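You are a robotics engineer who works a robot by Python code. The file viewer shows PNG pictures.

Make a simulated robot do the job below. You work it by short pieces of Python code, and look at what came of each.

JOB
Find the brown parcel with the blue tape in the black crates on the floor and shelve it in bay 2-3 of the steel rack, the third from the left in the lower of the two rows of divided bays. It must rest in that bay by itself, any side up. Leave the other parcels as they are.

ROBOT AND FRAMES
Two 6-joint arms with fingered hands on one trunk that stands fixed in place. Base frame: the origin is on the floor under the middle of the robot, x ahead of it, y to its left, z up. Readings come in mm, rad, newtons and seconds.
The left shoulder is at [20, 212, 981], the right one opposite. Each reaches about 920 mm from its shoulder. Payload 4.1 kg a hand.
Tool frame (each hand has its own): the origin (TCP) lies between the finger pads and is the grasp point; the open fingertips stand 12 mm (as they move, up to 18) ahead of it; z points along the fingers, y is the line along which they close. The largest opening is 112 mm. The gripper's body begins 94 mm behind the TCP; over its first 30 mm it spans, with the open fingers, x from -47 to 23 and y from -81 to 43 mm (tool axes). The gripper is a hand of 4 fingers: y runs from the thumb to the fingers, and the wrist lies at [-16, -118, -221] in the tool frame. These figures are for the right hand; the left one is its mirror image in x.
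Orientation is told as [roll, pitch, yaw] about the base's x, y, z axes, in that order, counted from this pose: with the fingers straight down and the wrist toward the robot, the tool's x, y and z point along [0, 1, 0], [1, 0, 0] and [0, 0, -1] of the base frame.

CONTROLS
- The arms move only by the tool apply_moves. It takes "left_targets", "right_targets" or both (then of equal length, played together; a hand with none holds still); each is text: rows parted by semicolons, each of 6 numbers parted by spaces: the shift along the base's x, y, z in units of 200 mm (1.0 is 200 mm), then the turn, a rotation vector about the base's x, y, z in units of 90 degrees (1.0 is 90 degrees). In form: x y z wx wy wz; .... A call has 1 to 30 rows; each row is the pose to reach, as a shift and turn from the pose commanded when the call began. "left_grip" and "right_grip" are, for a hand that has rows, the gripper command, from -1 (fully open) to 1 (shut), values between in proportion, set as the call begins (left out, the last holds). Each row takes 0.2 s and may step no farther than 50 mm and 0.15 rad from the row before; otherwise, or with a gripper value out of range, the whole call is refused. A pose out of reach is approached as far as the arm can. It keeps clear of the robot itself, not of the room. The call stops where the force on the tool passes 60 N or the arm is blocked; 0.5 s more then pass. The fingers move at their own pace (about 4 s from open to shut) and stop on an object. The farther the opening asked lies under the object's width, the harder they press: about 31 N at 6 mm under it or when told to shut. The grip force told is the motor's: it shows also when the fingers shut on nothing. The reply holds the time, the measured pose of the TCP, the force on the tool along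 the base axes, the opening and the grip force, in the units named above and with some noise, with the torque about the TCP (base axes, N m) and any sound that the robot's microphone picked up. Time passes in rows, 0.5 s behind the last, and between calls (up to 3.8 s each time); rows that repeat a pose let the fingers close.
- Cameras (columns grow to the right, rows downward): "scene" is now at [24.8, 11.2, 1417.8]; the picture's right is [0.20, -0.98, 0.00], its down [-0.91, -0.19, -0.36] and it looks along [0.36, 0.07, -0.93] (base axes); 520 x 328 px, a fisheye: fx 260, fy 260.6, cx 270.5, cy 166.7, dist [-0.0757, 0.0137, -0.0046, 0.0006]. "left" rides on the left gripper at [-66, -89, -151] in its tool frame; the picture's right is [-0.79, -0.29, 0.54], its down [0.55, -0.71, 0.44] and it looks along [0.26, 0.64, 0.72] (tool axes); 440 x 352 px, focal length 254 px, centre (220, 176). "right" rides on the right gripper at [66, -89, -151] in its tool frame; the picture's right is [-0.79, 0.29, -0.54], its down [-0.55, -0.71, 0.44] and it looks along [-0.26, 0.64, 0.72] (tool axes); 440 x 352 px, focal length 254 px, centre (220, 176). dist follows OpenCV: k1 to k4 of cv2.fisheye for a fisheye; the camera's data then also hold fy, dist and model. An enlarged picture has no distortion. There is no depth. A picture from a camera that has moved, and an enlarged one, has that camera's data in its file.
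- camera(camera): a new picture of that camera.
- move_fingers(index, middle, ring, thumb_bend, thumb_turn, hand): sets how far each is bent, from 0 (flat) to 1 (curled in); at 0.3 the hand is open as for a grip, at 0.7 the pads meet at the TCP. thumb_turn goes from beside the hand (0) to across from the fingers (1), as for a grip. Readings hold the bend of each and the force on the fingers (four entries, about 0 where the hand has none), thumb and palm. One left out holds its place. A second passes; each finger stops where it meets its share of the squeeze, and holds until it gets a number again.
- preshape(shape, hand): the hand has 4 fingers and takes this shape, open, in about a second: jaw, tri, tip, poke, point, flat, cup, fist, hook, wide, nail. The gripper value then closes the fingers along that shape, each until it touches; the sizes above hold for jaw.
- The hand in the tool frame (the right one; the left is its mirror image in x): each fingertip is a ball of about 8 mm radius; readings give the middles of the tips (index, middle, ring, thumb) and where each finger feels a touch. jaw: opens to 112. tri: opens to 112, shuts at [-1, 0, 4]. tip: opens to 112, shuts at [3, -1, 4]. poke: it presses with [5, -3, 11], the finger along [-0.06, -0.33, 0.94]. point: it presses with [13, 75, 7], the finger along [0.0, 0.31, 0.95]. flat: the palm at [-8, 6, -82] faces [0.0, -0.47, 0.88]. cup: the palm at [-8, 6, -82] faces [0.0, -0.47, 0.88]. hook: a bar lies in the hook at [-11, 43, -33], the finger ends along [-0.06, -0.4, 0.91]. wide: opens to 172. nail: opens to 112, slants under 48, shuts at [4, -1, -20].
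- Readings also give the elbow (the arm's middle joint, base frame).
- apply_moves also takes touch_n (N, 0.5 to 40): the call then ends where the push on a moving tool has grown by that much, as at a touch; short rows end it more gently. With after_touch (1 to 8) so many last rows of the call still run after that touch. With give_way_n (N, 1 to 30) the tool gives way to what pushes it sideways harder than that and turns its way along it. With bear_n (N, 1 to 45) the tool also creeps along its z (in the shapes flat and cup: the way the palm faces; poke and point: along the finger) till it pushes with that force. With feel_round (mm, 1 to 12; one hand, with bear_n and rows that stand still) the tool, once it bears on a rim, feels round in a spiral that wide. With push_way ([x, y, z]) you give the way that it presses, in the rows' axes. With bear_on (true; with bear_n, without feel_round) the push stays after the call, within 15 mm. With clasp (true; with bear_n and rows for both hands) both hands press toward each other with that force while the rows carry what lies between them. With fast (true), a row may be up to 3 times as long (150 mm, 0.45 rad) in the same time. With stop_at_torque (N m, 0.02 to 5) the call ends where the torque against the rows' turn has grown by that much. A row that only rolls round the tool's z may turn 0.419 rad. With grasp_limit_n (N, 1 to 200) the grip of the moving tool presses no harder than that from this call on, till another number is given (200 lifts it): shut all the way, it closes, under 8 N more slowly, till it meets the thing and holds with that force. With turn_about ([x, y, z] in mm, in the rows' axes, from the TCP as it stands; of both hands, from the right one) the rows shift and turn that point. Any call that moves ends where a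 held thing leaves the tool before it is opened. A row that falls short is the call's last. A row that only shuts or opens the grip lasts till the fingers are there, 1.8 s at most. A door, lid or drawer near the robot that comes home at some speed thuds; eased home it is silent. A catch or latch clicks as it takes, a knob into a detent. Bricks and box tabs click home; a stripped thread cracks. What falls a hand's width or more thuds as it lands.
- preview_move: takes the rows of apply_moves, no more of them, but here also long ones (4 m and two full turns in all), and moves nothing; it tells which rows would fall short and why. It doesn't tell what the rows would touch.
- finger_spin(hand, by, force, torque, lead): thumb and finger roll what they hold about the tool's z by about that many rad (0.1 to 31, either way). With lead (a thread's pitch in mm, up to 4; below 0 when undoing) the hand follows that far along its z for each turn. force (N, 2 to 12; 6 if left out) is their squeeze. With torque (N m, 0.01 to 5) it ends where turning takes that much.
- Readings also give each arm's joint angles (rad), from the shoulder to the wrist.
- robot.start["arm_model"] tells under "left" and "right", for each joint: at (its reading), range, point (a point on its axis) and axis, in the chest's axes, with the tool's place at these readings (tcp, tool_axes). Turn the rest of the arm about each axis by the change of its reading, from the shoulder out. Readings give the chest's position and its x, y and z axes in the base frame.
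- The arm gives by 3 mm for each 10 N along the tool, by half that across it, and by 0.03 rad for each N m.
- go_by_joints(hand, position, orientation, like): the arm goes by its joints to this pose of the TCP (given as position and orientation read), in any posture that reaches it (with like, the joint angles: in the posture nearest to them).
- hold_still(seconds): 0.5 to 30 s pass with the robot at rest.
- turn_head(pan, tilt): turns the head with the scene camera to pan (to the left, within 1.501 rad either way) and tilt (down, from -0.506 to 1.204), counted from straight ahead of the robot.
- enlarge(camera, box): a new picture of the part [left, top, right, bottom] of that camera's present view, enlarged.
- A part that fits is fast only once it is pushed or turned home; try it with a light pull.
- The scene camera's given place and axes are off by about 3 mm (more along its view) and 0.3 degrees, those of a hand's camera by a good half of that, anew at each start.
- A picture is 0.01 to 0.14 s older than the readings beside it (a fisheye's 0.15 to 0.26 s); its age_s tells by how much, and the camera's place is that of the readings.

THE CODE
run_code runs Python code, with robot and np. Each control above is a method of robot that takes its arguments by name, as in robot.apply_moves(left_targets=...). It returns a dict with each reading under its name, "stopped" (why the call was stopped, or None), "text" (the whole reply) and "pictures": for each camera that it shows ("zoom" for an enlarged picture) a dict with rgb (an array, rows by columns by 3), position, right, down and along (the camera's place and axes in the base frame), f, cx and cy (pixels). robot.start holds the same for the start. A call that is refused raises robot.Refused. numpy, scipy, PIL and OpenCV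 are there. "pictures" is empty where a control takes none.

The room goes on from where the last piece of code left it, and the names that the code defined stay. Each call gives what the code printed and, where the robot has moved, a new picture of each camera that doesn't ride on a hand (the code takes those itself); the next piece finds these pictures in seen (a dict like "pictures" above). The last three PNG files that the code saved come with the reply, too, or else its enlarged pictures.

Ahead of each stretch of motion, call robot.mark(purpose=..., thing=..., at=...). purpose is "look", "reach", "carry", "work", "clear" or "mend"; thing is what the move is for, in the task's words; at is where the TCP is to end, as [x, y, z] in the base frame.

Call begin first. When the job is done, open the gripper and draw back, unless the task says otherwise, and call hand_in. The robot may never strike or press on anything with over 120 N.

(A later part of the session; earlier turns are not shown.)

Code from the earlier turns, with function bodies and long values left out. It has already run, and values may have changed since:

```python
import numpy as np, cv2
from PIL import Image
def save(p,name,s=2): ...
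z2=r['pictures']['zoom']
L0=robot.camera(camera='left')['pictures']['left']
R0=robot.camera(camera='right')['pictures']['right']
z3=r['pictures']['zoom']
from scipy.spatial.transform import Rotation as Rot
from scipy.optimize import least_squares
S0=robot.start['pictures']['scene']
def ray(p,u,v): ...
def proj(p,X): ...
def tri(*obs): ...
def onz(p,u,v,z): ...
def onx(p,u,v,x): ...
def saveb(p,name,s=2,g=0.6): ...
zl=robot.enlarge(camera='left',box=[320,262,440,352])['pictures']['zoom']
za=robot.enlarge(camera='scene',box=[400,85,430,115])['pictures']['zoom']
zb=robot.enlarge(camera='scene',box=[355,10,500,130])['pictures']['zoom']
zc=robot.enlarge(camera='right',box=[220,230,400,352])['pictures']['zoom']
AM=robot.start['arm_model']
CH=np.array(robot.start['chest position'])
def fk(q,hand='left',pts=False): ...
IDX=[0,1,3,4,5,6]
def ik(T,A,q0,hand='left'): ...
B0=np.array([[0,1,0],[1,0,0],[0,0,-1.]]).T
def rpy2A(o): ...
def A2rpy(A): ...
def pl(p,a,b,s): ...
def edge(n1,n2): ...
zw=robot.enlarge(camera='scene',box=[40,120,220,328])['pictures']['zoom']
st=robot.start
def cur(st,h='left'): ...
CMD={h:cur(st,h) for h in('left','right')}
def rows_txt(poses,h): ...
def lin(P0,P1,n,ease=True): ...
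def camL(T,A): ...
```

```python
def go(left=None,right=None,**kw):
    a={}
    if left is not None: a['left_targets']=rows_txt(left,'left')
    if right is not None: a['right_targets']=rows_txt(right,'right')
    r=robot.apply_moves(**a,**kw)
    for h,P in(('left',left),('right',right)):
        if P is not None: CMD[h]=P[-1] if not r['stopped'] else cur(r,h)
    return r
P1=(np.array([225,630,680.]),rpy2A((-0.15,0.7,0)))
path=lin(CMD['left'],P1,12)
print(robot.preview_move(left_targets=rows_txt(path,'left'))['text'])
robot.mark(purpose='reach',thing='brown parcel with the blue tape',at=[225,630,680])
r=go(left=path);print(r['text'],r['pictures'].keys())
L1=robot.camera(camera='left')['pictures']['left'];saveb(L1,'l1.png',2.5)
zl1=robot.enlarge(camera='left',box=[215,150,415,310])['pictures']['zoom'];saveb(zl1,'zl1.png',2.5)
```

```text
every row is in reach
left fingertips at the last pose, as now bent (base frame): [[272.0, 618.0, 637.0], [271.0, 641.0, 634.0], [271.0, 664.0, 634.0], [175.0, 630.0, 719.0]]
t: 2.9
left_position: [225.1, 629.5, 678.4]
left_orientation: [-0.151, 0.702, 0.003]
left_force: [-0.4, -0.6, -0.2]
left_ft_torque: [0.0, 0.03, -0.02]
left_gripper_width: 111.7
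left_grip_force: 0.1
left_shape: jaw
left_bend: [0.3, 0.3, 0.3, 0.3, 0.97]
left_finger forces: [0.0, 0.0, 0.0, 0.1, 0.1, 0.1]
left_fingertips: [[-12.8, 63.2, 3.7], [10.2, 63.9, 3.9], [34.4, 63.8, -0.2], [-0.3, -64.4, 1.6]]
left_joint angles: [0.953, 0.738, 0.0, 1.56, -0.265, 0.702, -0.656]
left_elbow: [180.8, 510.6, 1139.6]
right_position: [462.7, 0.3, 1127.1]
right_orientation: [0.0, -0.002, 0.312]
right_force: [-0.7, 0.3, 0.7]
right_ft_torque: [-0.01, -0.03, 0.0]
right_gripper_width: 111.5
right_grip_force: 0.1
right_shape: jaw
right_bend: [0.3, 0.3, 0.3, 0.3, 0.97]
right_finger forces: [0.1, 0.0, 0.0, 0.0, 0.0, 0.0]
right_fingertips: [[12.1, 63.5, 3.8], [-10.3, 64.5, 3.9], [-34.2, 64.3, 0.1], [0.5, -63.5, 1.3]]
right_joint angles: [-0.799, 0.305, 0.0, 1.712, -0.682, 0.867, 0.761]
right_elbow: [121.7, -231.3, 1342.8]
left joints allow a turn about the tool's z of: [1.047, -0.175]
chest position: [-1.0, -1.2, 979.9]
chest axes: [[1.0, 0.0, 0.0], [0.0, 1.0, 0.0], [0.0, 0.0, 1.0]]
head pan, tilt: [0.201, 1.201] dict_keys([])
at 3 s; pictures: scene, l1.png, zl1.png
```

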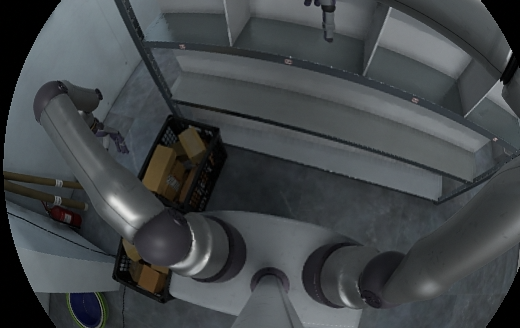

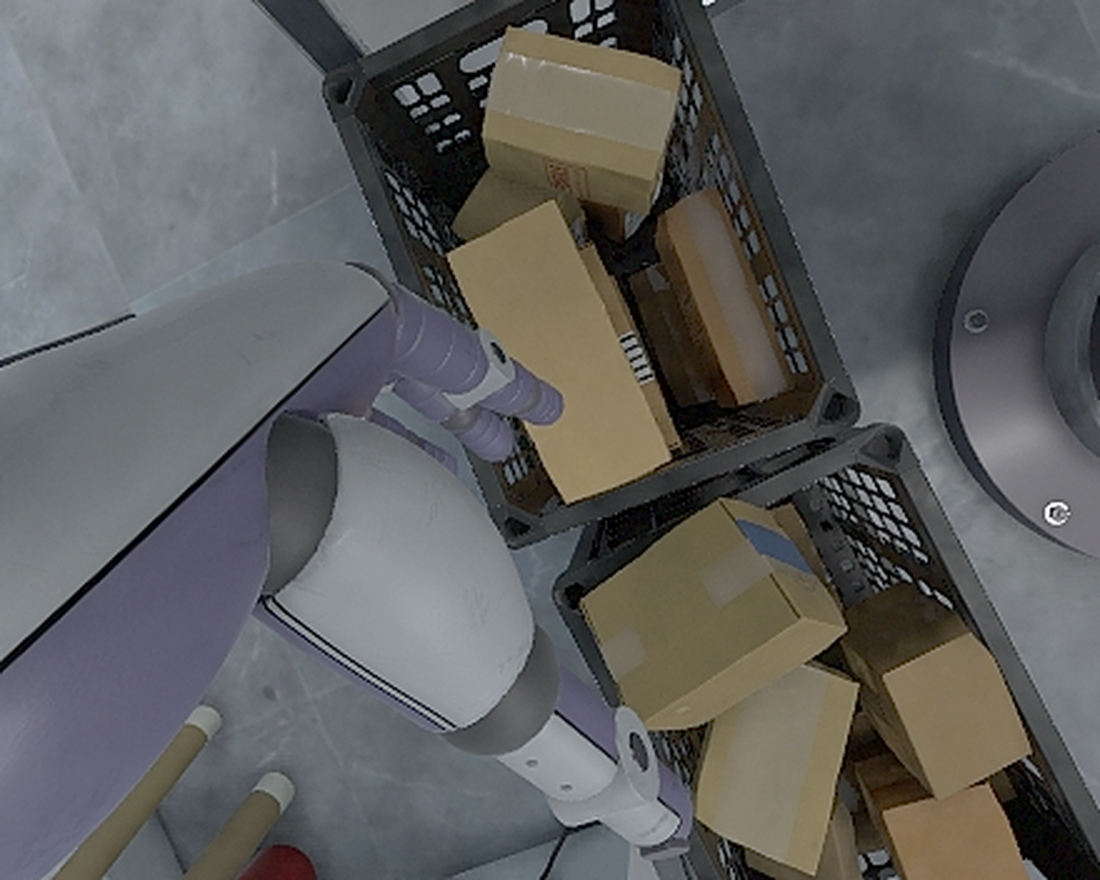

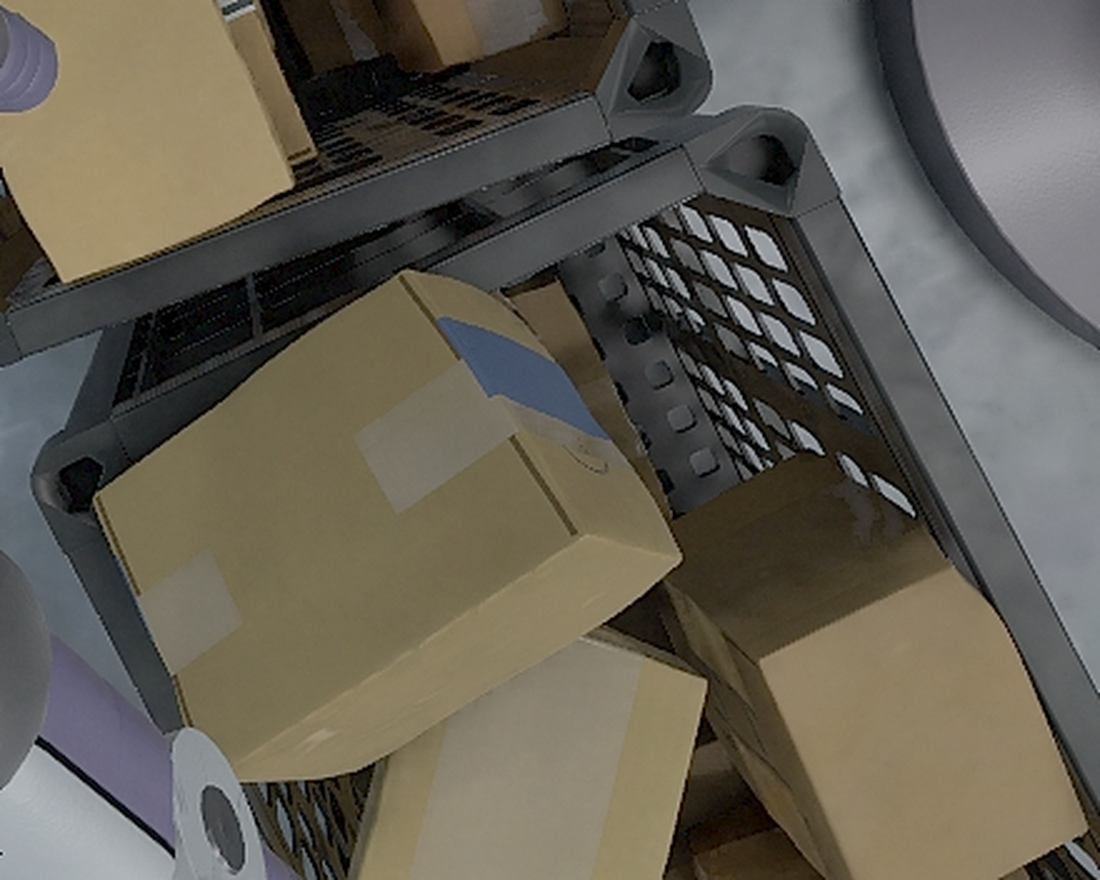

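```python
zl2=robot.enlarge(camera='left',box=[222,190,352,294])['pictures']['zoom'];saveb(zl2,'zl2.png',2.5)
zs1=robot.enlarge(camera='scene',box=[105,185,185,275])['pictures']['zoom'];saveb(zs1,'zs1.png',2)
zl3=robot.enlarge(camera='left',box=[260,220,440,352])['pictures']['zoom'];saveb(zl3,'zl3.png',2.5)
print(tri((z3,503/1.5,307/1.5),(zl,380/2,517/2),(zl1,402/2.5,271/2.5)),tri((z3,480/1.5,338/1.5),(zl,412/2,566/2),(zl1,440/2.5,317/2.5)))
print(tri((zl,460/2,645/2),(zl1,489/2.5,397/2.5)),tri((zl,335/2,686/2),(zl1,355/2.5,438/2.5)),tri((zl,482/2,692/2),(zl1,512/2.5,437/2.5)))
```

```text
(array([161.138, 568.302, 371.728]), [0.3, 0.5, 0.2]) (array([145.546, 565.566, 386.038]), [1.1, 0.8, 0.9])
(array([122.211, 564.896, 412.756]), [0.8, 0.8]) (array([124.215, 608.265, 394.916]), [0.8, 0.8]) (array([110.232, 565.56 , 420.49 ]), [0.3, 0.3])
at 3 s; pictures: zl2.png, zs1.png, zl3.png
```

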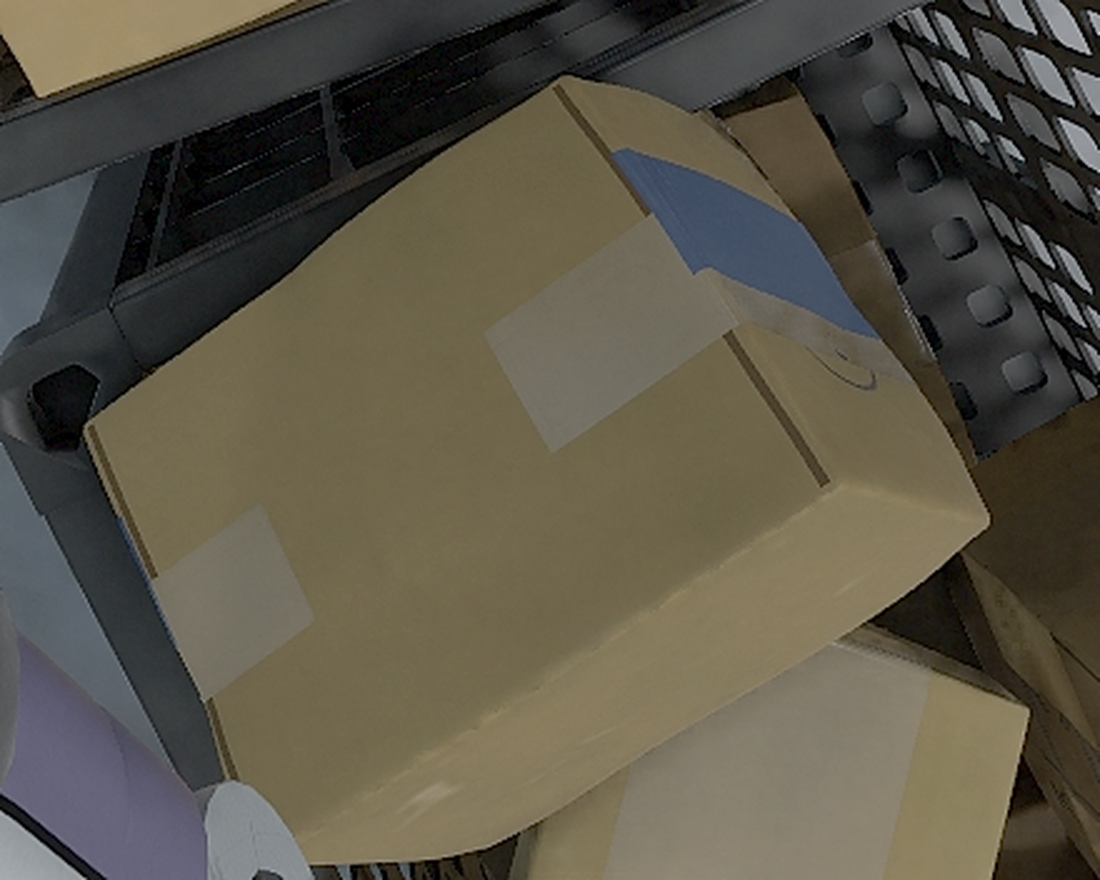

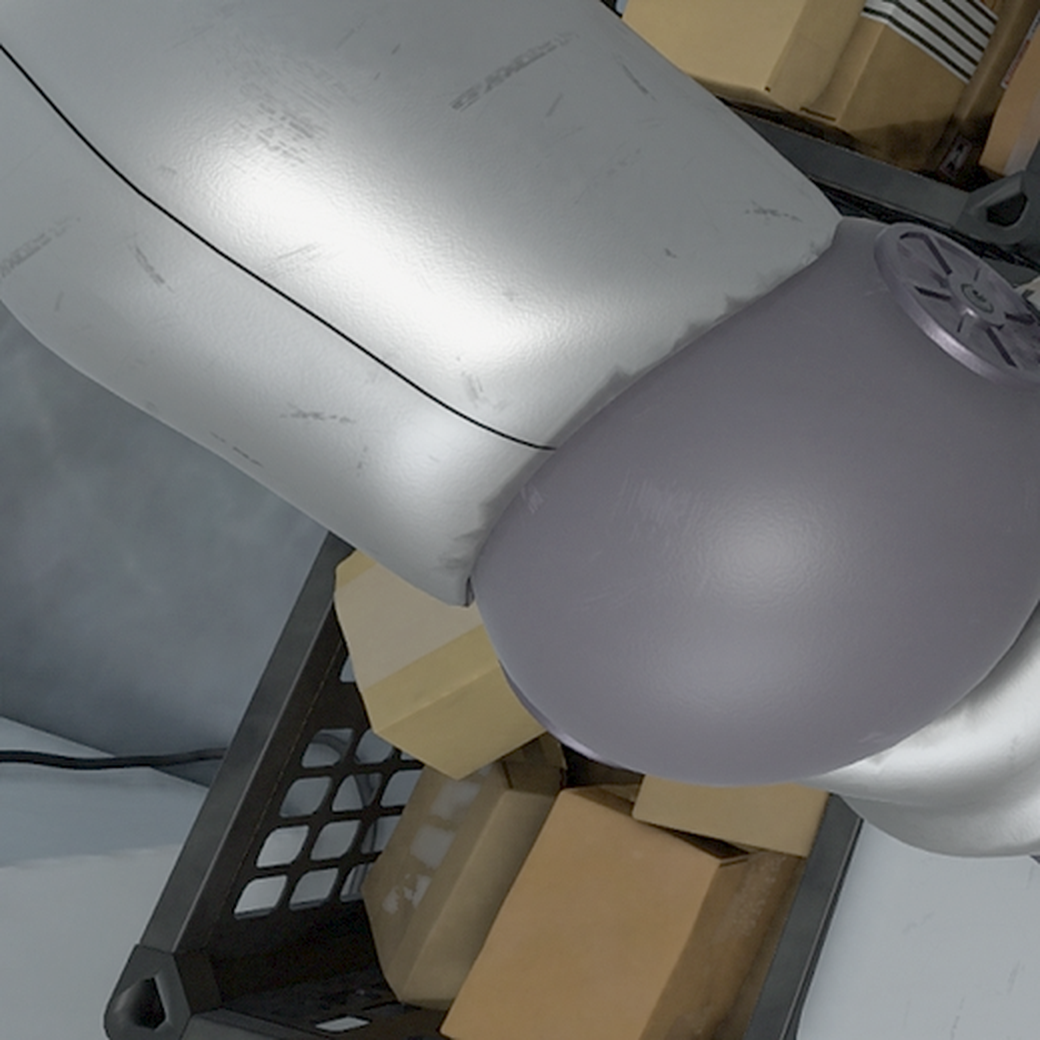

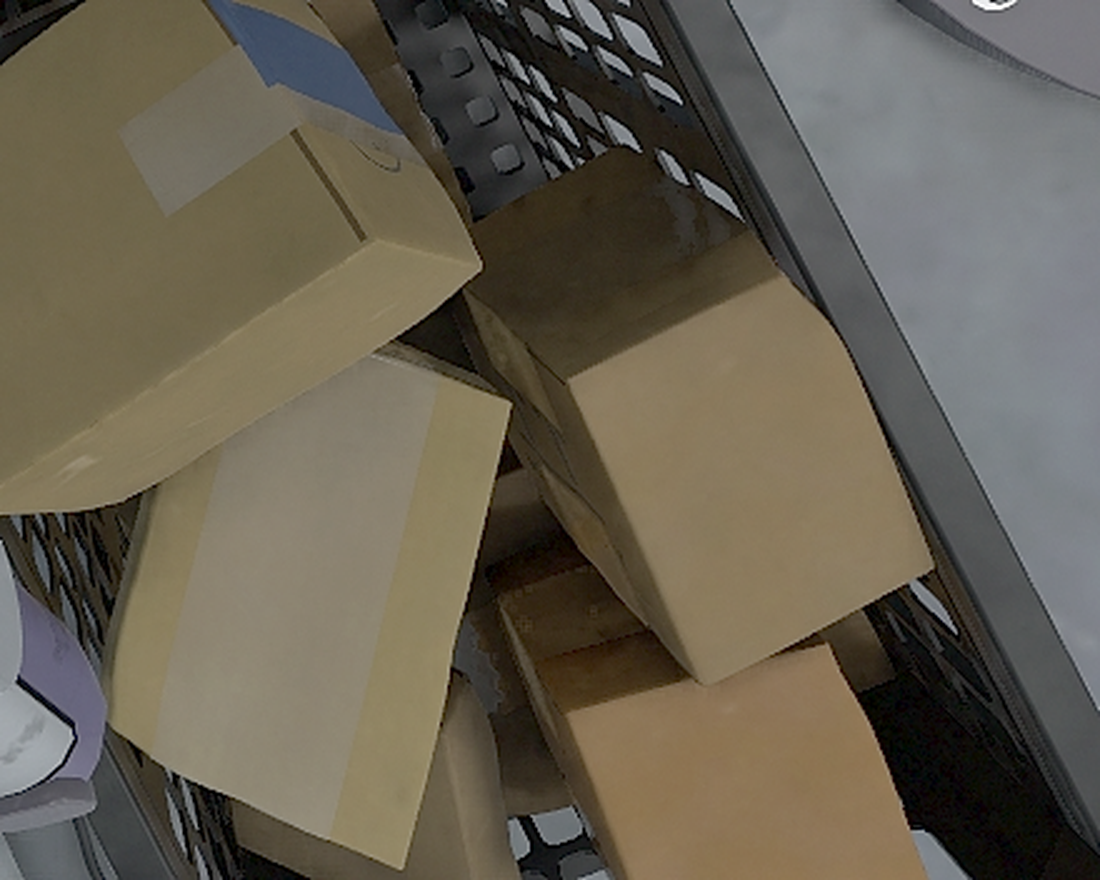

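```python
def boxpts(x):
    R=Rot.from_rotvec(x[3:6]).as_matrix();return lambda i,j,k:x[:3]+R@(np.array([i,j,k])*x[6:9])
e1=np.array([-.71,-.06,.70]);e2=np.array([-.2,.95,-.22]);e2-=e1*(e1@e2)/(e1@e1);e1/=np.linalg.norm(e1);e2/=np.linalg.norm(e2);e3=np.cross(e1,e2);print(e3)
x0=np.r_[161,568,372,Rot.from_matrix(np.c_[e1,e2,e3]).as_rotvec(),110,160,80]
ptobs=[(zl2,2.5,(0,0,0),(562,74),1),(zl2,2.5,(1,0,0),(833,487),1),(zl2,2.5,(0,1,0),(84,428),1),(zl2,2.5,(1,1,0),(268,855),.4),(zl2,2.5,(1,0,1),(992,521),1),(z3,1.5,(0,0,0),(507,305),1),(zl,2,(0,0,0),(382,514),1)]
lnobs=[(zl2,2.5,(1,0,1),(1,1,1),(835,642),1),(zl2,2.5,(1,0,1),(1,1,1),(630,765),1),(zl2,2.5,(1,0,1),(1,1,1),(520,832),1),(zl2,2.5,(1,1,0),(1,1,1),(330,864),1),(zl2,2.5,(1,1,0),(1,1,1),(420,861),1),
(zl2,2.5,(0,0,1),(1,0,1),(880,338),1),(zl2,2.5,(0,0,1),(1,0,1),(797,218),1),(zl2,2.5,(0,0,0),(0,0,1),(640,90),1),(zl2,2.5,(0,0,0),(0,0,1),(695,114),1),(zl2,2.5,(1,0,0),(1,1,0),(490,715),1),(zl2,2.5,(0,1,0),(1,1,0),(203,700),1),
(z3,1.5,(0,0,0),(0,1,0),(230,325),1),(zl,2,(0,0,0),(0,1,0),(150,703),1),(z3,1.5,(0,0,0),(1,0,0),(435,380),1),(zl,2,(0,0,0),(1,0,0),(492,692),1),(z3,1.5,(0,0,0),(0,0,1),(566,374),1),(zl,2,(0,0,0),(0,0,1),(465,550),1)]
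def res(x):
    P=boxpts(x);o=[]
    for p,s,c,uv,w in ptobs:
        X=P(*c);oo,d=ray(p,uv[0]/s,uv[1]/s);o+=list(w*np.cross(X-oo,d))
    for p,s,a,b,uv,w in lnobs:
        oo,d=ray(p,uv[0]/s,uv[1]/s);n=np.cross(P(*b)-P(*a),d);n/=np.linalg.norm(n);o.append(w*n@(P(*a)-oo))
    R=Rot.from_rotvec(x[3:6]).as_matrix()
    for X in([122.2,564.9,412.8],[124.2,608.3,394.9],[110.2,565.6,420.5]): o.append(.5*R[:,2]@(X-x[:3]))
    return np.array(o)
s=least_squares(res,x0);bx=s.x;BR=Rot.from_rotvec(bx[3:6]).as_matrix();P=boxpts(bx)
print(bx,BR,s.fun,sep='\n')
import itertools
for c in itertools.product((0,1),repeat=3): print(c,P(*c))
print('centre',P(.5,.5,.5))
def drawbox(p,P,name,s=2.5,extra=[]):
    a=(np.clip(np.array(p['rgb'])/255.,0,1)**.6*255).astype(np.uint8);a=cv2.resize(a,None,fx=s,fy=s,interpolation=cv2.INTER_CUBIC)
    cs=list(itertools.product((0,1),repeat=3))
    for c in cs:
        for d in cs:
            if c<d and sum(abs(np.array(c)-d))==1:
                u=(proj(p,[P(*c),P(*d)])*s).astype(int);cv2.line(a,tuple(map(int,u[0])),tuple(map(int,u[1])),(255,0,0),1)
    for X in extra:
        u=(proj(p,X)[0]*s).astype(int);cv2.circle(a,tuple(map(int,u)),5,(0,255,0),2)
    Image.fromarray(a).save(name)
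drawbox(zl1,P,'fit.png')
print('neighbour',tri((zl3,403/2.5,868/2.5),(zs1,375/2,732/2)),tri((zl3,331/2.5,838/2.5),(zs1,359/2,690/2)),tri((zl3,153/2.5,762/2.5),(zs1,336/2,592/2)))
print('n2',tri((zl3,705/2.5,683/2.5),(zs1,634/2,817/2)),tri((zl3,932/2.5,568/2.5),(zs1,808/2,857/2)))
print('crate1 big',tri((L1,567/2.5,503/2.5),(z3,316/1.5,143/1.5)),tri((L1,668/2.5,458/2.5),(z3,530/1.5,205/1.5)))
print('crate2 corner',tri((zl1,80/2.5,485/2.5),(z3,190/1.5,312/1.5)),tri((zl1,762/2.5,160/2.5),(zl,845/2,470/2)))
```

```text
[-0.657 -0.299 -0.692]
[164.989 565.046 376.546   0.18   -2.444   0.425 106.45  152.966  88.605]
[[-0.784 -0.231 -0.576]
 [-0.023  0.938 -0.345]
 [ 0.62  -0.257 -0.741]]
[ 2.553  2.35  -0.611  1.181 -1.27  -0.421  0.804 -1.576 -0.56  -0.651 -0.3    0.227  1.604 -2.912 -0.414 -0.384  3.321  1.715  1.506  3.066  0.322 -1.164
 -0.878 -0.898  0.875  0.922 -0.838 -0.668 -0.778 -1.323  0.199 -1.162  0.847  1.149 -0.395 -0.723 -3.583 -1.663 -1.08  -2.509 -0.597]
(0, 0, 0) [164.989 565.046 376.546]
(0, 0, 1) [113.94  534.485 310.889]
(0, 1, 0) [129.626 708.582 337.231]
(0, 1, 1) [ 78.577 678.021 271.574]
(1, 0, 0) [ 81.536 562.574 442.584]
(1, 0, 1) [ 30.486 532.013 376.926]
(1, 1, 0) [ 46.172 706.109 403.269]
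(1, 1, 1) [ -4.877 675.548 337.611]
centre [ 80.056 620.297 357.079]
neighbour (array([-132.716,  644.057,  365.436]), [0.9, 0.9]) (array([-116.919,  660.234,  363.675]), [0.4, 0.4]) (array([-80.048, 701.104, 349.785]), [1.8, 1.8])
n2 (array([-149.749,  530.025,  320.578]), [0.7, 0.7]) (array([-151.899,  445.469,  308.697]), [1.3, 1.3])
crate1 big (array([210.494, 676.057, 350.376]), [0.2, 0.2]) (array([204.006, 587.544, 345.321]), [0.7, 0.7])
crate2 corner (array([138.287, 711.503, 330.069]), [2.4, 2.4]) (array([126.502, 433.222, 318.487]), [0.6, 0.6])
at 3 s; pictures: fit.png
```

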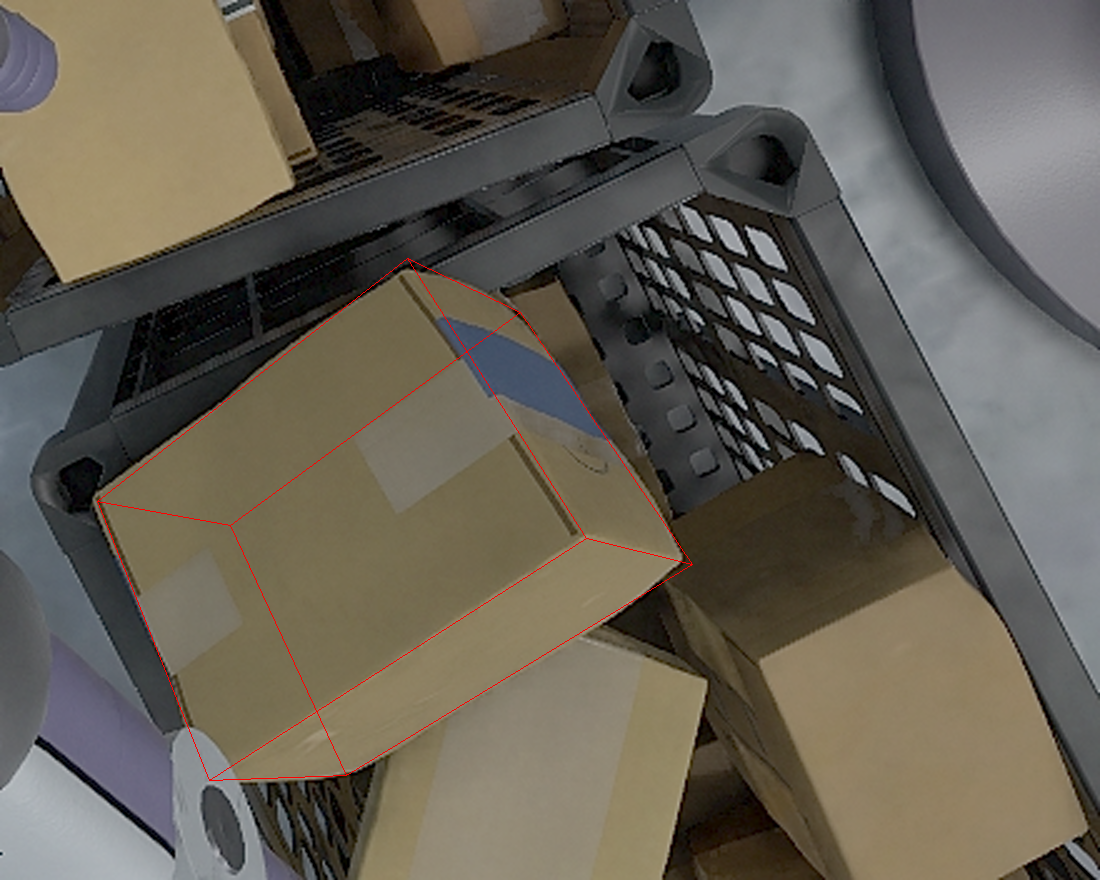

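```python
d,c=edge(pl(zl3,(403,868),(510,403),2.5),pl(zs1,(375,732),(497,660),2));print(d,c)
d2,c=edge(pl(zl3,(331,838),(437,378),2.5),pl(zs1,(359,690),(481,623),2));print(d2,c)
def onplane(p,u,v,X0,n):
    o,dd=ray(p,u,v);return o+dd*((X0-o)@n)/(dd@n)
n=pl(zs1,(375,732),(497,660),2)
N1=onplane(zl3,510/2.5,403/2.5,zs1['position'],n);N2=np.array([-132.7,644,365.4]);print('N1',N1,np.linalg.norm(N1-N2))
sd=np.array([-80,701.1,349.8])-N2;sd/=np.linalg.norm(sd);print(sd,sd@d)
print('N1 by right angle',onplane(zl3,510/2.5,403/2.5,N2,sd))
nn=np.cross(sd,N1-N2);nn/=np.linalg.norm(nn);print(nn)
def tobox(X): return (np.array(X)-bx[:3])@BR
for uv in[(510,403),(437,378),(375,352),(107,725),(150,495),(222,450)]:
    X=onplane(zl3,uv[0]/2.5,uv[1]/2.5,N2,nn);print(uv,X,tobox(X))
print('n2 top',[ (onz(zl3,u/2.5,v/2.5,z),tobox(onz(zl3,u/2.5,v/2.5,z))) for u,v,z in[(568,380,320),(785,275,310)]])
print('rim',[onz(zl1,u/2.5,v/2.5,322) for u,v in[(683,147),(703,192),(500,290),(440,265),(115,412),(790,215),(840,198),(105,520),(62,548)]])
print('under',tri((zl,590/2,594/2),(zl1,558/2.5,280/2.5)))
zh=robot.enlarge(camera='scene',box=[70,95,135,160])['pictures']['zoom'];saveb(zh,'zh.png',2)
zl4=robot.enlarge(camera='left',box=[300,220,375,280])['pictures']['zoom'];saveb(zl4,'zl4.png',2.5,0.5)
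```

```text
[ 0.716 -0.678 -0.164] 0.6469634909687452
[ 0.699 -0.683 -0.212] 0.624563774090574
N1 [-26.774 543.484 340.815] 148.08213363472385
[ 0.665  0.72  -0.197] 0.01961262293292362
N1 by right angle [-33.522 542.403 328.573]
[-0.253 -0.03  -0.967]
(510, 403) [-26.774 543.484 340.815] [128.671  33.283 144.398]
(437, 378) [-11.829 559.673 336.391] [113.834  46.156 133.481]
(375, 352) [  2.471 573.005 332.226] [ 99.73   56.43  123.731]
(107, 725) [-66.566 711.109 345.966] [159.169 198.449 105.69 ]
(150, 495) [ -9.255 662.349 332.488] [107.009 142.909  99.477]
(222, 450) [ -5.648 633.408 332.453] [104.833 114.928 107.407]
n2 top [(array([-39.257, 521.377, 320.   ]), array([126.059,  20.775, 174.639])), (array([-42.765, 441.954, 310.   ]), array([124.45 , -50.37 , 211.464]))]
rim [array([144.253, 456.406, 322.   ]), array([126.297, 457.958, 322.   ]), array([128.011, 538.227, 322.   ]), array([146.576, 552.988, 322.   ]), array([153.634, 688.697, 322.   ]), array([104.562, 435.516, 322.   ]), array([101.969, 417.727, 322.   ]), array([117.866, 713.024, 322.   ]), array([115.661, 733.66 , 322.   ])]
under (array([123.309, 522.187, 335.266]), [2.9, 2.9])
at 3 s; pictures: zh.png, zl4.png
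```

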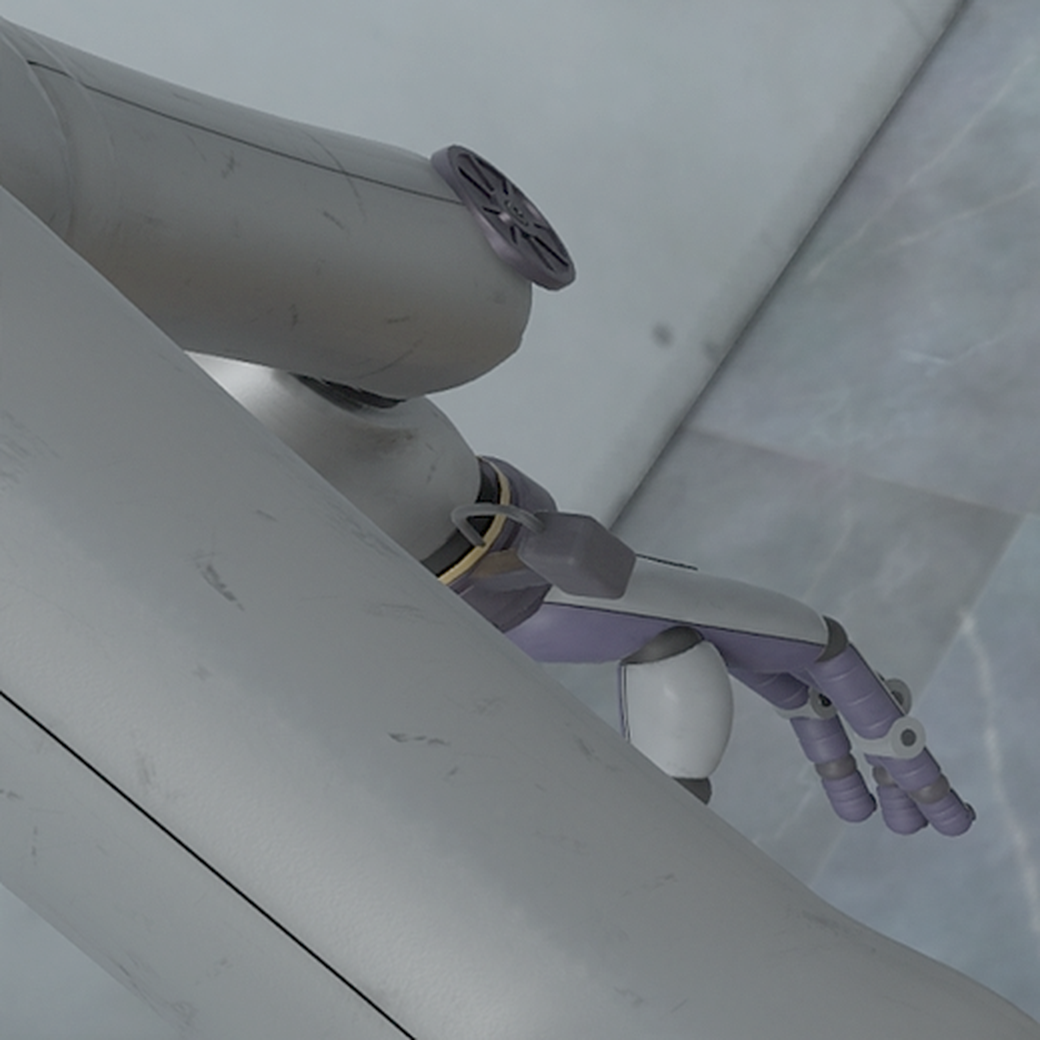

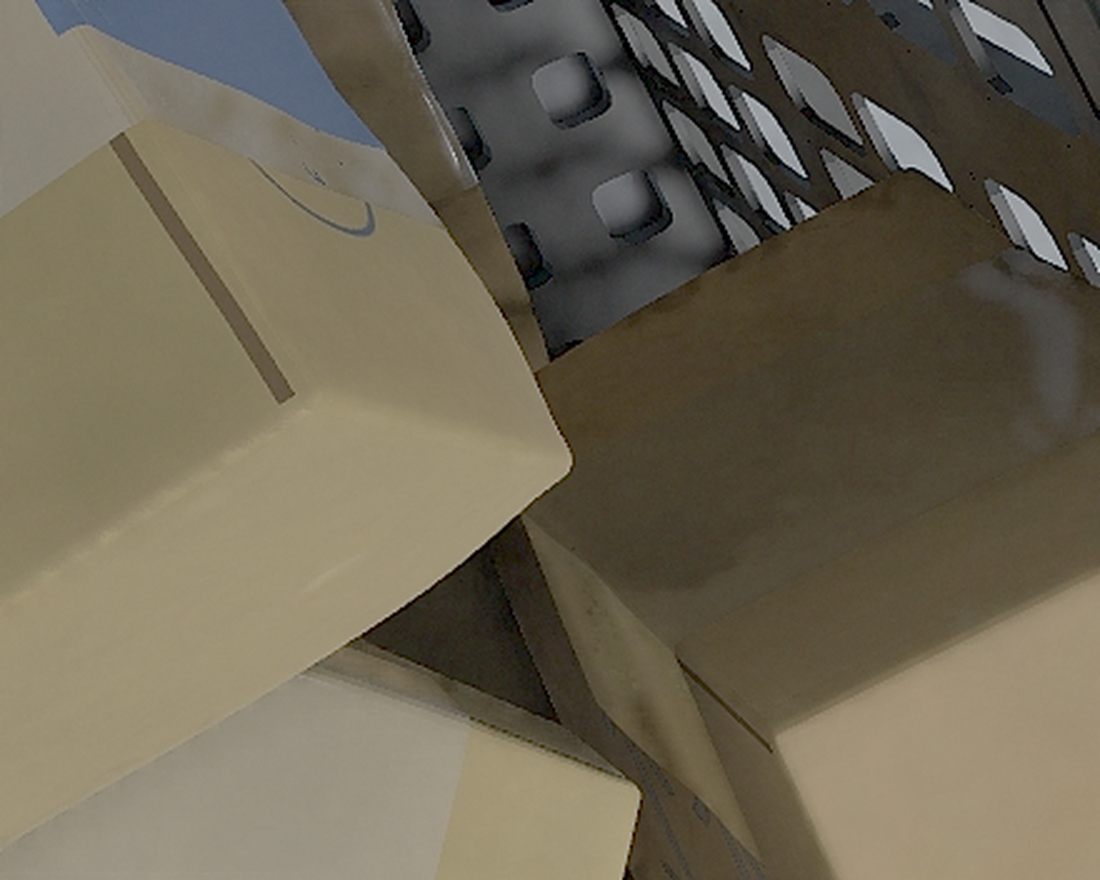

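```python
T1,A1=cur(r)
def tool(X,T,A): return (X-T)@A
for n,a,b in[('pip',(907,737),(497,353)),('tip',(950,815),(543,405)),('base',(835,648),(392,325)),('dip',(930,795),(528,398))]:
    X,e=tri((zh,a[0]/2,a[1]/2),(L1,b[0]/2.5,b[1]/2.5));print(n,tool(X,T1,A1),e)
T0,A0=cur(st)
for n,a in[('th tip',(166,386)),('th ip',(155,360)),('th cuff',(140,330)),('th base',(122,280)),('th inner',(147,295)),('palm',(160,243)),('mcp',(172,222)),('pip',(212,243)),('tip',(241,254))]:
    print(n,tool(onplane(S0,a[0]/3,a[1]/3,T0+A0[:,0]*(-12 if n in('mcp','pip','tip','palm') else 0),A0[:,0]),T0,A0))
E1,E2,E3=BR.T
def graspA(a): 
    z=np.cos(a)*E3+np.sin(a)*E2;y=-E1;return np.c_[np.cross(y,z),y,z]
a=np.radians(19);GA=graspA(a);GT=bx[:3]+BR@np.array([53,62,27]);print(GT,A2rpy(GA))
qg,e=ik(GT,GA,r['left_joint angles']);print(qg,e)
for t in r['left_fingertips']:
    X=GT+GA@np.array(t);print(X,tobox(X))
def placeA(yaw,a):
    e3=np.array([np.cos(yaw),np.sin(yaw),0]);e2=np.array([0,0,-1.]);z=np.cos(a)*e3+np.sin(a)*e2;x=np.cos(a)*e2-np.sin(a)*e3
    return np.c_[x,np.cross(z,x),z]
rng=np.random.default_rng(0)
for yaw in(-5,-20,-35,-50):
  for yy in(-300,-350):
    A=placeA(np.radians(yaw),a);T=np.array([665,yy,936.]);sols=[]
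    for i in range(12):
        q0=np.array([-.8,.8,0,1,rng.uniform(-2.8,2.8),rng.uniform(-2,2),rng.uniform(-3,3)]);q,e=ik(T,A,q0)
        if e<1 and not any(np.allclose(q,s,atol=.02) for s in sols): sols.append(q)
    W=T+A@np.array([16,-118,-221]);print(yaw,yy,W,np.linalg.norm(W-[20,212,981]))
    for q in sols: print('   ',q,fk(q,'left',True)[2][3])
```

```text
pip [-19.484  47.51  -39.193] [0.1, 0.1]
tip [-12.2   62.12   2.59] [0.7, 0.7]
base [-14.134  32.009 -79.635] [2.9, 2.9]
dip [-12.309  56.14   -9.56 ] [0.2, 0.2]
th tip [  0.    -63.953   8.421]
th ip [ -0.    -53.669 -15.983]
th cuff [  0.    -44.028 -46.225]
th base [  0.    -25.898 -89.301]
th inner [  0.    -19.412 -57.3  ]
palm [-12.     13.501 -79.491]
mcp [-12.     32.647 -80.312]
pip [-12.     48.415 -29.066]
tip [-12.     62.995   7.711]
[ 93.549 612.68  373.483] [-0.002  0.669  0.03 ]
[ 1.419  1.332  0.     1.528 -2.24   0.095  0.846] 7.419118990111092e-13
[141.199 601.278 331.397] [-10.2    51.102  34.666]
[140.911 624.279 330.765] [-10.9    72.914  27.367]
[142.624 648.55  334.   ] [-10.8    94.461  15.611]
[ 42.079 610.851 412.18 ] [117.4    62.237  28.611]
-5 -300 [ 441.362 -398.885  992.822] 742.2034980836536
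-5 -350 [ 441.362 -448.885  992.822] 783.8714989273284
-20 -300 [ 423.389 -337.634  992.822] 681.8794483833622
-20 -350 [ 423.389 -387.634  992.822] 722.788319118177
-35 -300 [ 421.881 -273.818  992.822] 630.6086485817802
    [-0.812  1.41   0.     1.127 -1.964  1.046 -2.702] [ 275.85   -35.71  1094.937]
    [-0.857  1.475  0.     0.579  1.517 -0.97  -0.128] [ 263.912  -55.1   1076.297]
-35 -350 [ 421.881 -323.818  992.822] 669.8873413225626
    [-0.895  1.828  0.     0.219 -1.601  1.001  3.002] [238.279 -91.047 951.832]
    [-0.88   1.641  0.     0.64  -1.759  1.014 -3.002] [ 253.903  -77.796 1018.82 ]
-50 -300 [ 436.942 -211.786  992.822] 594.6216857868337
    [-0.798  1.322  0.     0.903  1.262 -0.701  0.086] [ 277.148  -18.667 1123.682]
    [-0.689  1.284  0.     1.336 -2.354  0.848 -2.517] [ 302.605   15.493 1126.129]
-50 -350 [ 436.942 -261.786  992.822] 631.2317871279944
    [-0.828  1.471  0.     0.573  1.499 -0.691 -0.2  ] [ 272.002  -47.784 1075.293]
    [-0.761  1.412  0.     1.089 -2.185  0.802 -2.676] [ 289.219  -23.471 1089.755]
at 3 s; pictures: none, as the robot has not moved
```

```python
def graspB(a,t,BR):
    E1,E2,E3=BR.T
    z=-np.cos(a)*E1+np.sin(a)*E2;y=-E3;x=np.cross(y,z)
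    z2=np.cos(t)*z+np.sin(t)*y;return np.c_[x,np.cross(z2,x),z2]
def track(path,q,hand='left',show=True):
    Q=[]
    for T,A in path:
        q,e=ik(T,A,q,hand);Q.append(q)
        if show:
            J=fk(q,hand,True)[2];print(T.round(),q.round(2),round(e,1),'elb',J[3].round(),'wr',J[5].round())
    return Q
GA=graspB(np.radians(3),np.radians(2),BR);GT=bx[:3]+BR@np.array([93,58,44.3]);print(GT,A2rpy(GA))
P2=(GT-75*GA[:,2]+[0,0,10],GA)
path=lin(CMD['left'],P2,15)
Q=track(path+[(GT,GA)],r['left_joint angles'])
print(robot.preview_move(left_targets=rows_txt(path+[(GT,GA)],'left'))['text'])
print('orange',tri((zl3,568/2.5,712/2.5),(zs1,563/2,790/2)),tri((zl3,830/2.5,645/2.5),(zs1,722/2,862/2)))
```

```text
[ 53.148 602.031 386.506] [-0.354 -0.867  0.557]
[216. 629. 671.] [ 0.99  0.72  0.    1.61 -0.2   0.62 -0.73] 0.0 elb [ 169.  512. 1142.] wr [249. 677. 915.]
[204. 627. 658.] [ 1.04  0.71  0.    1.66 -0.08  0.51 -0.87] 0.0 elb [ 155.  518. 1144.] wr [216. 673. 905.]
[190. 625. 644.] [ 1.11  0.71  0.    1.68  0.15  0.43 -1.13] 0.0 elb [ 138.  527. 1141.] wr [177. 667. 891.]
[174. 622. 627.] [ 1.21  0.72  0.    1.67  0.48  0.42 -1.51] 0.0 elb [ 116.  539. 1131.] wr [133. 661. 873.]
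[157. 620. 609.] [ 1.34  0.76  0.    1.65  0.84  0.47 -1.93] 0.0 elb [  85.  553. 1115.] wr [ 86. 652. 849.]
[138. 617. 591.] [ 1.47  0.82  0.    1.63  1.11  0.59 -2.28] 0.0 elb [  48.  566. 1091.] wr [ 37. 643. 819.]
[119. 614. 571.] [ 1.6   0.91  0.    1.6   1.26  0.73 -2.51] 0.0 elb [  11.  576. 1061.] wr [-12. 632. 785.]
[100. 611. 551.] [ 1.7   1.01  0.    1.54  1.34  0.9  -2.64] 0.0 elb [ -26.  579. 1024.] wr [-58. 620. 746.]
[ 81. 609. 531.] [ 1.8   1.13  0.    1.44  1.36  1.06 -2.7 ] 0.0 elb [-59. 576. 982.] wr [-102.  608.  705.]
[ 62. 606. 513.] [ 1.87  1.25  0.    1.31  1.36  1.22 -2.71] 0.0 elb [-89. 566. 937.] wr [-140.  597.  661.]
[ 45. 603. 495.] [ 1.93  1.38  0.    1.15  1.36  1.36 -2.69] 0.0 elb [-112.  550.  891.] wr [-173.  585.  618.]
[ 29. 601. 478.] [ 1.98  1.52  0.    0.95  1.37  1.5  -2.63] 0.0 elb [-129.  527.  846.] wr [-201.  575.  577.]
[ 15. 599. 464.] [ 2.01  1.66  0.    0.73  1.4   1.62 -2.53] 0.0 elb [-138.  499.  801.] wr [-223.  566.  540.]
[  3. 597. 451.] [ 2.04  1.82  0.    0.45  1.45  1.73 -2.39] 0.0 elb [-141.  462.  754.] wr [-239.  558.  508.]
[ -6. 596. 442.] [ 2.07  2.02  0.    0.03  1.53  1.79 -2.16] 3.0 elb [-134.  408.  701.] wr [-249.  550.  486.]
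[ 53. 602. 387.] [ 1.96  2.06  0.    0.08  1.56  1.63 -2.26] 19.1 elb [-98. 411. 687.] wr [-183.  544.  453.]
left hand would fall short: row 15, 16 (row 15: joint 3 at its end (1 is at the shoulder); short by 3.0 mm and 0.017 rad; no clear posture reaches the last pose from here; it does with the tool turned by [0.052, 0.244, 0.105] rad about the base axes)
left fingertips at the last pose, as now bent (base frame): [[95.0, 613.0, 434.0], [89.0, 635.0, 429.0], [80.0, 656.0, 427.0], [20.0, 581.0, 335.0]]
orange (array([-147.   ,  573.714,  311.857]), [1.1, 1.1]) (array([-162.492,  486.151,  308.653]), [1.5, 1.5])
at 3 s; pictures: scene
```

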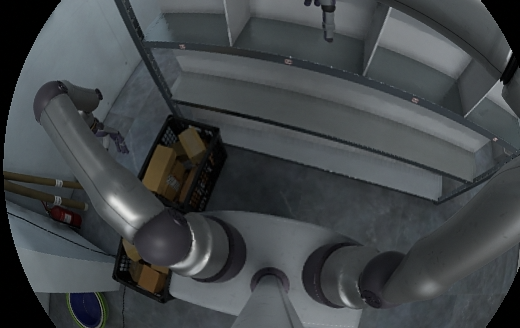

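```python
qn=Q[11]
for a in(12,16,20,25,30,45,70,90):
  for t in(-3,0,3):
    GA=graspB(np.radians(a),np.radians(t),BR);GT=bx[:3]+BR@np.array([89,56,44.3])
    q,e=ik(GT,GA,qn);J=fk(q,'left',True)[2]
    print(a,t,q.round(2),round(e,1),J[5].round(),round(np.linalg.norm(J[5]-J[1])),[tobox(GT+GA@np.array(tp)).round().tolist() for tp in r['left_fingertips']])
```

```text
12 -3 [ 1.96  1.95  0.    0.38  1.59  1.56 -2.53] 0.0 [-174.  529.  454.] 645 [[79.0, 45.0, -19.0], [84.0, 67.0, -19.0], [93.0, 90.0, -19.0], [91.0, 55.0, 109.0]]
12 0 [ 1.96  2.06  0.    0.16  1.62  1.6  -2.42] 0.2 [-177.  526.  441.] 654 [[83.0, 44.0, -19.0], [87.0, 67.0, -20.0], [96.0, 90.0, -20.0], [87.0, 56.0, 109.0]]
12 3 [ 1.97  2.06  0.    0.19  1.64  1.62 -2.45] 6.9 [-176.  520.  438.] 653 [[86.0, 44.0, -19.0], [91.0, 66.0, -20.0], [100.0, 89.0, -19.0], [84.0, 57.0, 109.0]]
16 -3 [ 1.96  1.91  0.    0.53  1.64  1.54 -2.68] 0.0 [-169.  515.  456.] 634 [[79.0, 46.0, -19.0], [85.0, 68.0, -19.0], [95.0, 90.0, -19.0], [91.0, 55.0, 109.0]]
16 0 [ 1.97  1.98  0.    0.39  1.66  1.58 -2.61] 0.0 [-171.  512.  443.] 644 [[82.0, 45.0, -19.0], [88.0, 67.0, -20.0], [99.0, 89.0, -20.0], [87.0, 56.0, 109.0]]
16 3 [ 1.97  2.06  0.    0.23  1.68  1.61 -2.53] 1.5 [-173.  509.  433.] 652 [[85.0, 44.0, -19.0], [91.0, 66.0, -20.0], [102.0, 88.0, -19.0], [84.0, 57.0, 109.0]]
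20 -3 [ 1.97  1.88  0.    0.64  1.69  1.52 -2.8 ] 0.0 [-162.  500.  458.] 624 [[78.0, 46.0, -19.0], [86.0, 68.0, -19.0], [98.0, 89.0, -19.0], [91.0, 55.0, 109.0]]
20 0 [ 1.97  1.94  0.    0.53  1.7   1.57 -2.75] 0.0 [-165.  498.  445.] 634 [[81.0, 45.0, -19.0], [89.0, 67.0, -20.0], [101.0, 88.0, -20.0], [87.0, 56.0, 109.0]]
20 3 [ 1.98  2.02  0.    0.38  1.72  1.61 -2.67] 0.0 [-167.  496.  432.] 645 [[84.0, 44.0, -19.0], [92.0, 66.0, -20.0], [104.0, 87.0, -19.0], [84.0, 57.0, 109.0]]
25 -3 [ 1.97  1.86  0.    0.75  1.76  1.52 -2.94] 0.0 [-153.  483.  459.] 612 [[77.0, 47.0, -19.0], [87.0, 68.0, -19.0], [101.0, 89.0, -19.0], [90.0, 55.0, 109.0]]
25 0 [ 1.98  1.92  0.    0.65  1.77  1.57 -2.9 ] 0.0 [-156.  481.  446.] 623 [[80.0, 46.0, -19.0], [90.0, 67.0, -20.0], [104.0, 87.0, -20.0], [87.0, 56.0, 109.0]]
25 3 [ 1.98  1.98  0.    0.53  1.78  1.61 -2.84] 0.0 [-159.  480.  433.] 635 [[83.0, 45.0, -19.0], [93.0, 65.0, -20.0], [107.0, 86.0, -19.0], [84.0, 58.0, 109.0]]
30 -3 [ 1.98  1.88  0.    0.76  1.81  1.53 -3.  ] 7.0 [-147.  472.  453.] 611 [[77.0, 48.0, -19.0], [88.0, 68.0, -19.0], [103.0, 87.0, -19.0], [90.0, 55.0, 109.0]]
30 0 [ 1.98  1.91  0.    0.71  1.83  1.57 -3.  ] 2.5 [-148.  467.  444.] 617 [[79.0, 47.0, -19.0], [91.0, 67.0, -20.0], [106.0, 86.0, -20.0], [87.0, 57.0, 109.0]]
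30 3 [ 1.98  1.96  0.    0.63  1.84  1.61 -2.98] 0.0 [-149.  464.  433.] 625 [[82.0, 45.0, -19.0], [94.0, 65.0, -20.0], [109.0, 84.0, -19.0], [85.0, 58.0, 109.0]]
45 -3 [ 1.98  2.06  0.    0.5   1.97  1.6  -3.  ] 41.7 [-138.  449.  410.] 638 [[75.0, 52.0, -19.0], [91.0, 68.0, -19.0], [111.0, 83.0, -19.0], [90.0, 55.0, 109.0]]
45 0 [ 1.98  2.06  0.    0.5   1.96  1.62 -3.  ] 36.4 [-139.  449.  410.] 638 [[77.0, 50.0, -19.0], [93.0, 66.0, -20.0], [113.0, 80.0, -20.0], [88.0, 57.0, 109.0]]
45 3 [ 1.99  2.06  0.    0.5   1.96  1.64 -3.  ] 32.3 [-140.  450.  410.] 638 [[80.0, 47.0, -19.0], [96.0, 64.0, -20.0], [116.0, 78.0, -19.0], [85.0, 59.0, 109.0]]
70 -3 [ 1.98  2.06  0.    0.53  2.11  1.6  -3.  ] 108.8 [-130.  449.  409.] 637 [[75.0, 58.0, -19.0], [96.0, 66.0, -19.0], [120.0, 71.0, -19.0], [89.0, 54.0, 109.0]]
70 0 [ 1.99  2.06  0.    0.52  2.1   1.62 -3.  ] 107.5 [-132.  451.  409.] 637 [[76.0, 55.0, -19.0], [97.0, 63.0, -20.0], [121.0, 68.0, -20.0], [88.0, 57.0, 109.0]]
70 3 [ 1.99  2.06  0.    0.51  2.1   1.64 -3.  ] 106.7 [-134.  452.  410.] 638 [[77.0, 52.0, -19.0], [98.0, 60.0, -20.0], [123.0, 64.0, -19.0], [87.0, 61.0, 109.0]]
90 -3 [ 1.97  2.06  0.    0.61  2.3   1.65 -3.  ] 167.0 [-111.  440.  405.] 633 [[76.0, 63.0, -19.0], [99.0, 63.0, -19.0], [123.0, 59.0, -19.0], [89.0, 54.0, 109.0]]
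90 0 [ 1.98  2.06  0.    0.58  2.27  1.66 -3.  ] 167.0 [-117.  444.  406.] 634 [[76.0, 60.0, -19.0], [99.0, 60.0, -20.0], [123.0, 56.0, -20.0], [89.0, 58.0, 109.0]]
90 3 [ 1.98  2.06  0.    0.56  2.25  1.67 -3.  ] 167.2 [-122.  448.  407.] 636 [[76.0, 56.0, -19.0], [99.0, 57.0, -20.0], [123.0, 52.0, -19.0], [89.0, 61.0, 109.0]]
at 3 s; pictures: none, as the robot has not moved
```

```python
GA=graspB(np.radians(14),np.radians(-1),BR);GT=bx[:3]+BR@np.array([89,56,44.3]);print(GT,A2rpy(GA))
P2=(GT-65*GA[:,2]+[0,0,5],GA)
path=lin(CMD['left'],P2,16)
Q=track(path+[(GT,GA)],r['left_joint angles'])
def boxdist(X):
    b=tobox(X);return np.linalg.norm(np.maximum(0,np.maximum(-b,b-bx[6:9])))
print([round(min(boxdist(T+A@np.array(tp)) for tp in r['left_fingertips'])) for T,A in path])
print(robot.preview_move(left_targets=rows_txt(path+[(GT,GA)],'left'))['text'])
c=camL(*P2);print(c['position']);print(proj(c,[P(*k) for k in itertools.product((0,1),repeat=3)]))
```

```text
[ 56.746 600.247 384.539] [-0.146 -0.817  0.536]
[217. 628. 671.] [ 0.98  0.72  0.    1.61 -0.23  0.61 -0.7 ] 0.0 elb [ 171.  511. 1143.] wr [252. 675. 916.]
[207. 626. 659.] [ 1.02  0.7   0.    1.68 -0.14  0.5  -0.8 ] 0.0 elb [ 159.  515. 1146.] wr [224. 668. 907.]
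[195. 624. 646.] [ 1.08  0.7   0.    1.72  0.02  0.39 -0.98] 0.0 elb [ 146.  522. 1145.] wr [191. 660. 894.]
[182. 621. 630.] [ 1.15  0.71  0.    1.73  0.34  0.33 -1.34] 0.0 elb [ 128.  531. 1138.] wr [153. 650. 878.]
[167. 618. 613.] [ 1.26  0.74  0.    1.71  0.77  0.35 -1.83] 0.0 elb [ 102.  545. 1126.] wr [112. 639. 857.]
[151. 614. 595.] [ 1.4   0.78  0.    1.7   1.16  0.43 -2.29] 0.0 elb [  68.  559. 1107.] wr [ 70. 626. 833.]
[135. 611. 576.] [ 1.53  0.85  0.    1.71  1.4   0.57 -2.62] 0.0 elb [  32.  570. 1082.] wr [ 27. 612. 803.]
[118. 607. 557.] [ 1.64  0.93  0.    1.69  1.52  0.72 -2.82] 0.0 elb [  -3.  577. 1051.] wr [-15. 598. 770.]
[102. 604. 538.] [ 1.74  1.03  0.    1.65  1.56  0.88 -2.93] 0.0 elb [ -37.  579. 1015.] wr [-54. 583. 734.]
[ 85. 600. 519.] [ 1.82  1.14  0.    1.57  1.56  1.02 -2.98] 0.0 elb [-68. 575. 976.] wr [-91. 568. 695.]
[ 70. 597. 501.] [ 1.88  1.26  0.    1.46  1.55  1.16 -2.99] 0.0 elb [-94. 565. 936.] wr [-123.  554.  656.]
[ 55. 594. 484.] [ 1.94  1.37  0.    1.34  1.53  1.29 -2.97] 0.0 elb [-115.  550.  897.] wr [-151.  541.  617.]
[ 41. 591. 468.] [ 1.98  1.48  0.    1.19  1.52  1.4  -2.92] 0.0 elb [-131.  531.  859.] wr [-175.  529.  580.]
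[ 30. 588. 454.] [ 2.02  1.59  0.    1.04  1.52  1.5  -2.87] 0.0 elb [-141.  511.  824.] wr [-194.  519.  547.]
[ 19. 586. 443.] [ 2.04  1.69  0.    0.88  1.53  1.58 -2.8 ] 0.0 elb [-147.  489.  793.] wr [-208.  511.  518.]
[ 12. 584. 434.] [ 2.06  1.78  0.    0.73  1.55  1.64 -2.73] 0.0 elb [-149.  468.  767.] wr [-219.  504.  496.]
[ 57. 600. 385.] [ 1.96  1.98  0.    0.36  1.63  1.58 -2.56] 0.0 elb [-106.  433.  706.] wr [-173.  520.  447.]
[268, 257, 245, 220, 194, 167, 140, 115, 94, 78, 71, 66, 60, 55, 51, 47]
every row is in reach
left fingertips at the last pose, as now bent (base frame): [[102.0, 613.0, 428.0], [93.0, 634.0, 426.0], [81.0, 654.0, 427.0], [21.0, 579.0, 335.0]]
[-118.235  457.709  475.755]
[[330.805 199.493]
 [385.343 273.663]
 [240.957 264.708]
 [266.902 334.831]
 [278.787 173.197]
 [338.427 269.246]
 [179.285 260.012]
 [198.067 349.835]]
at 3 s; pictures: scene
```

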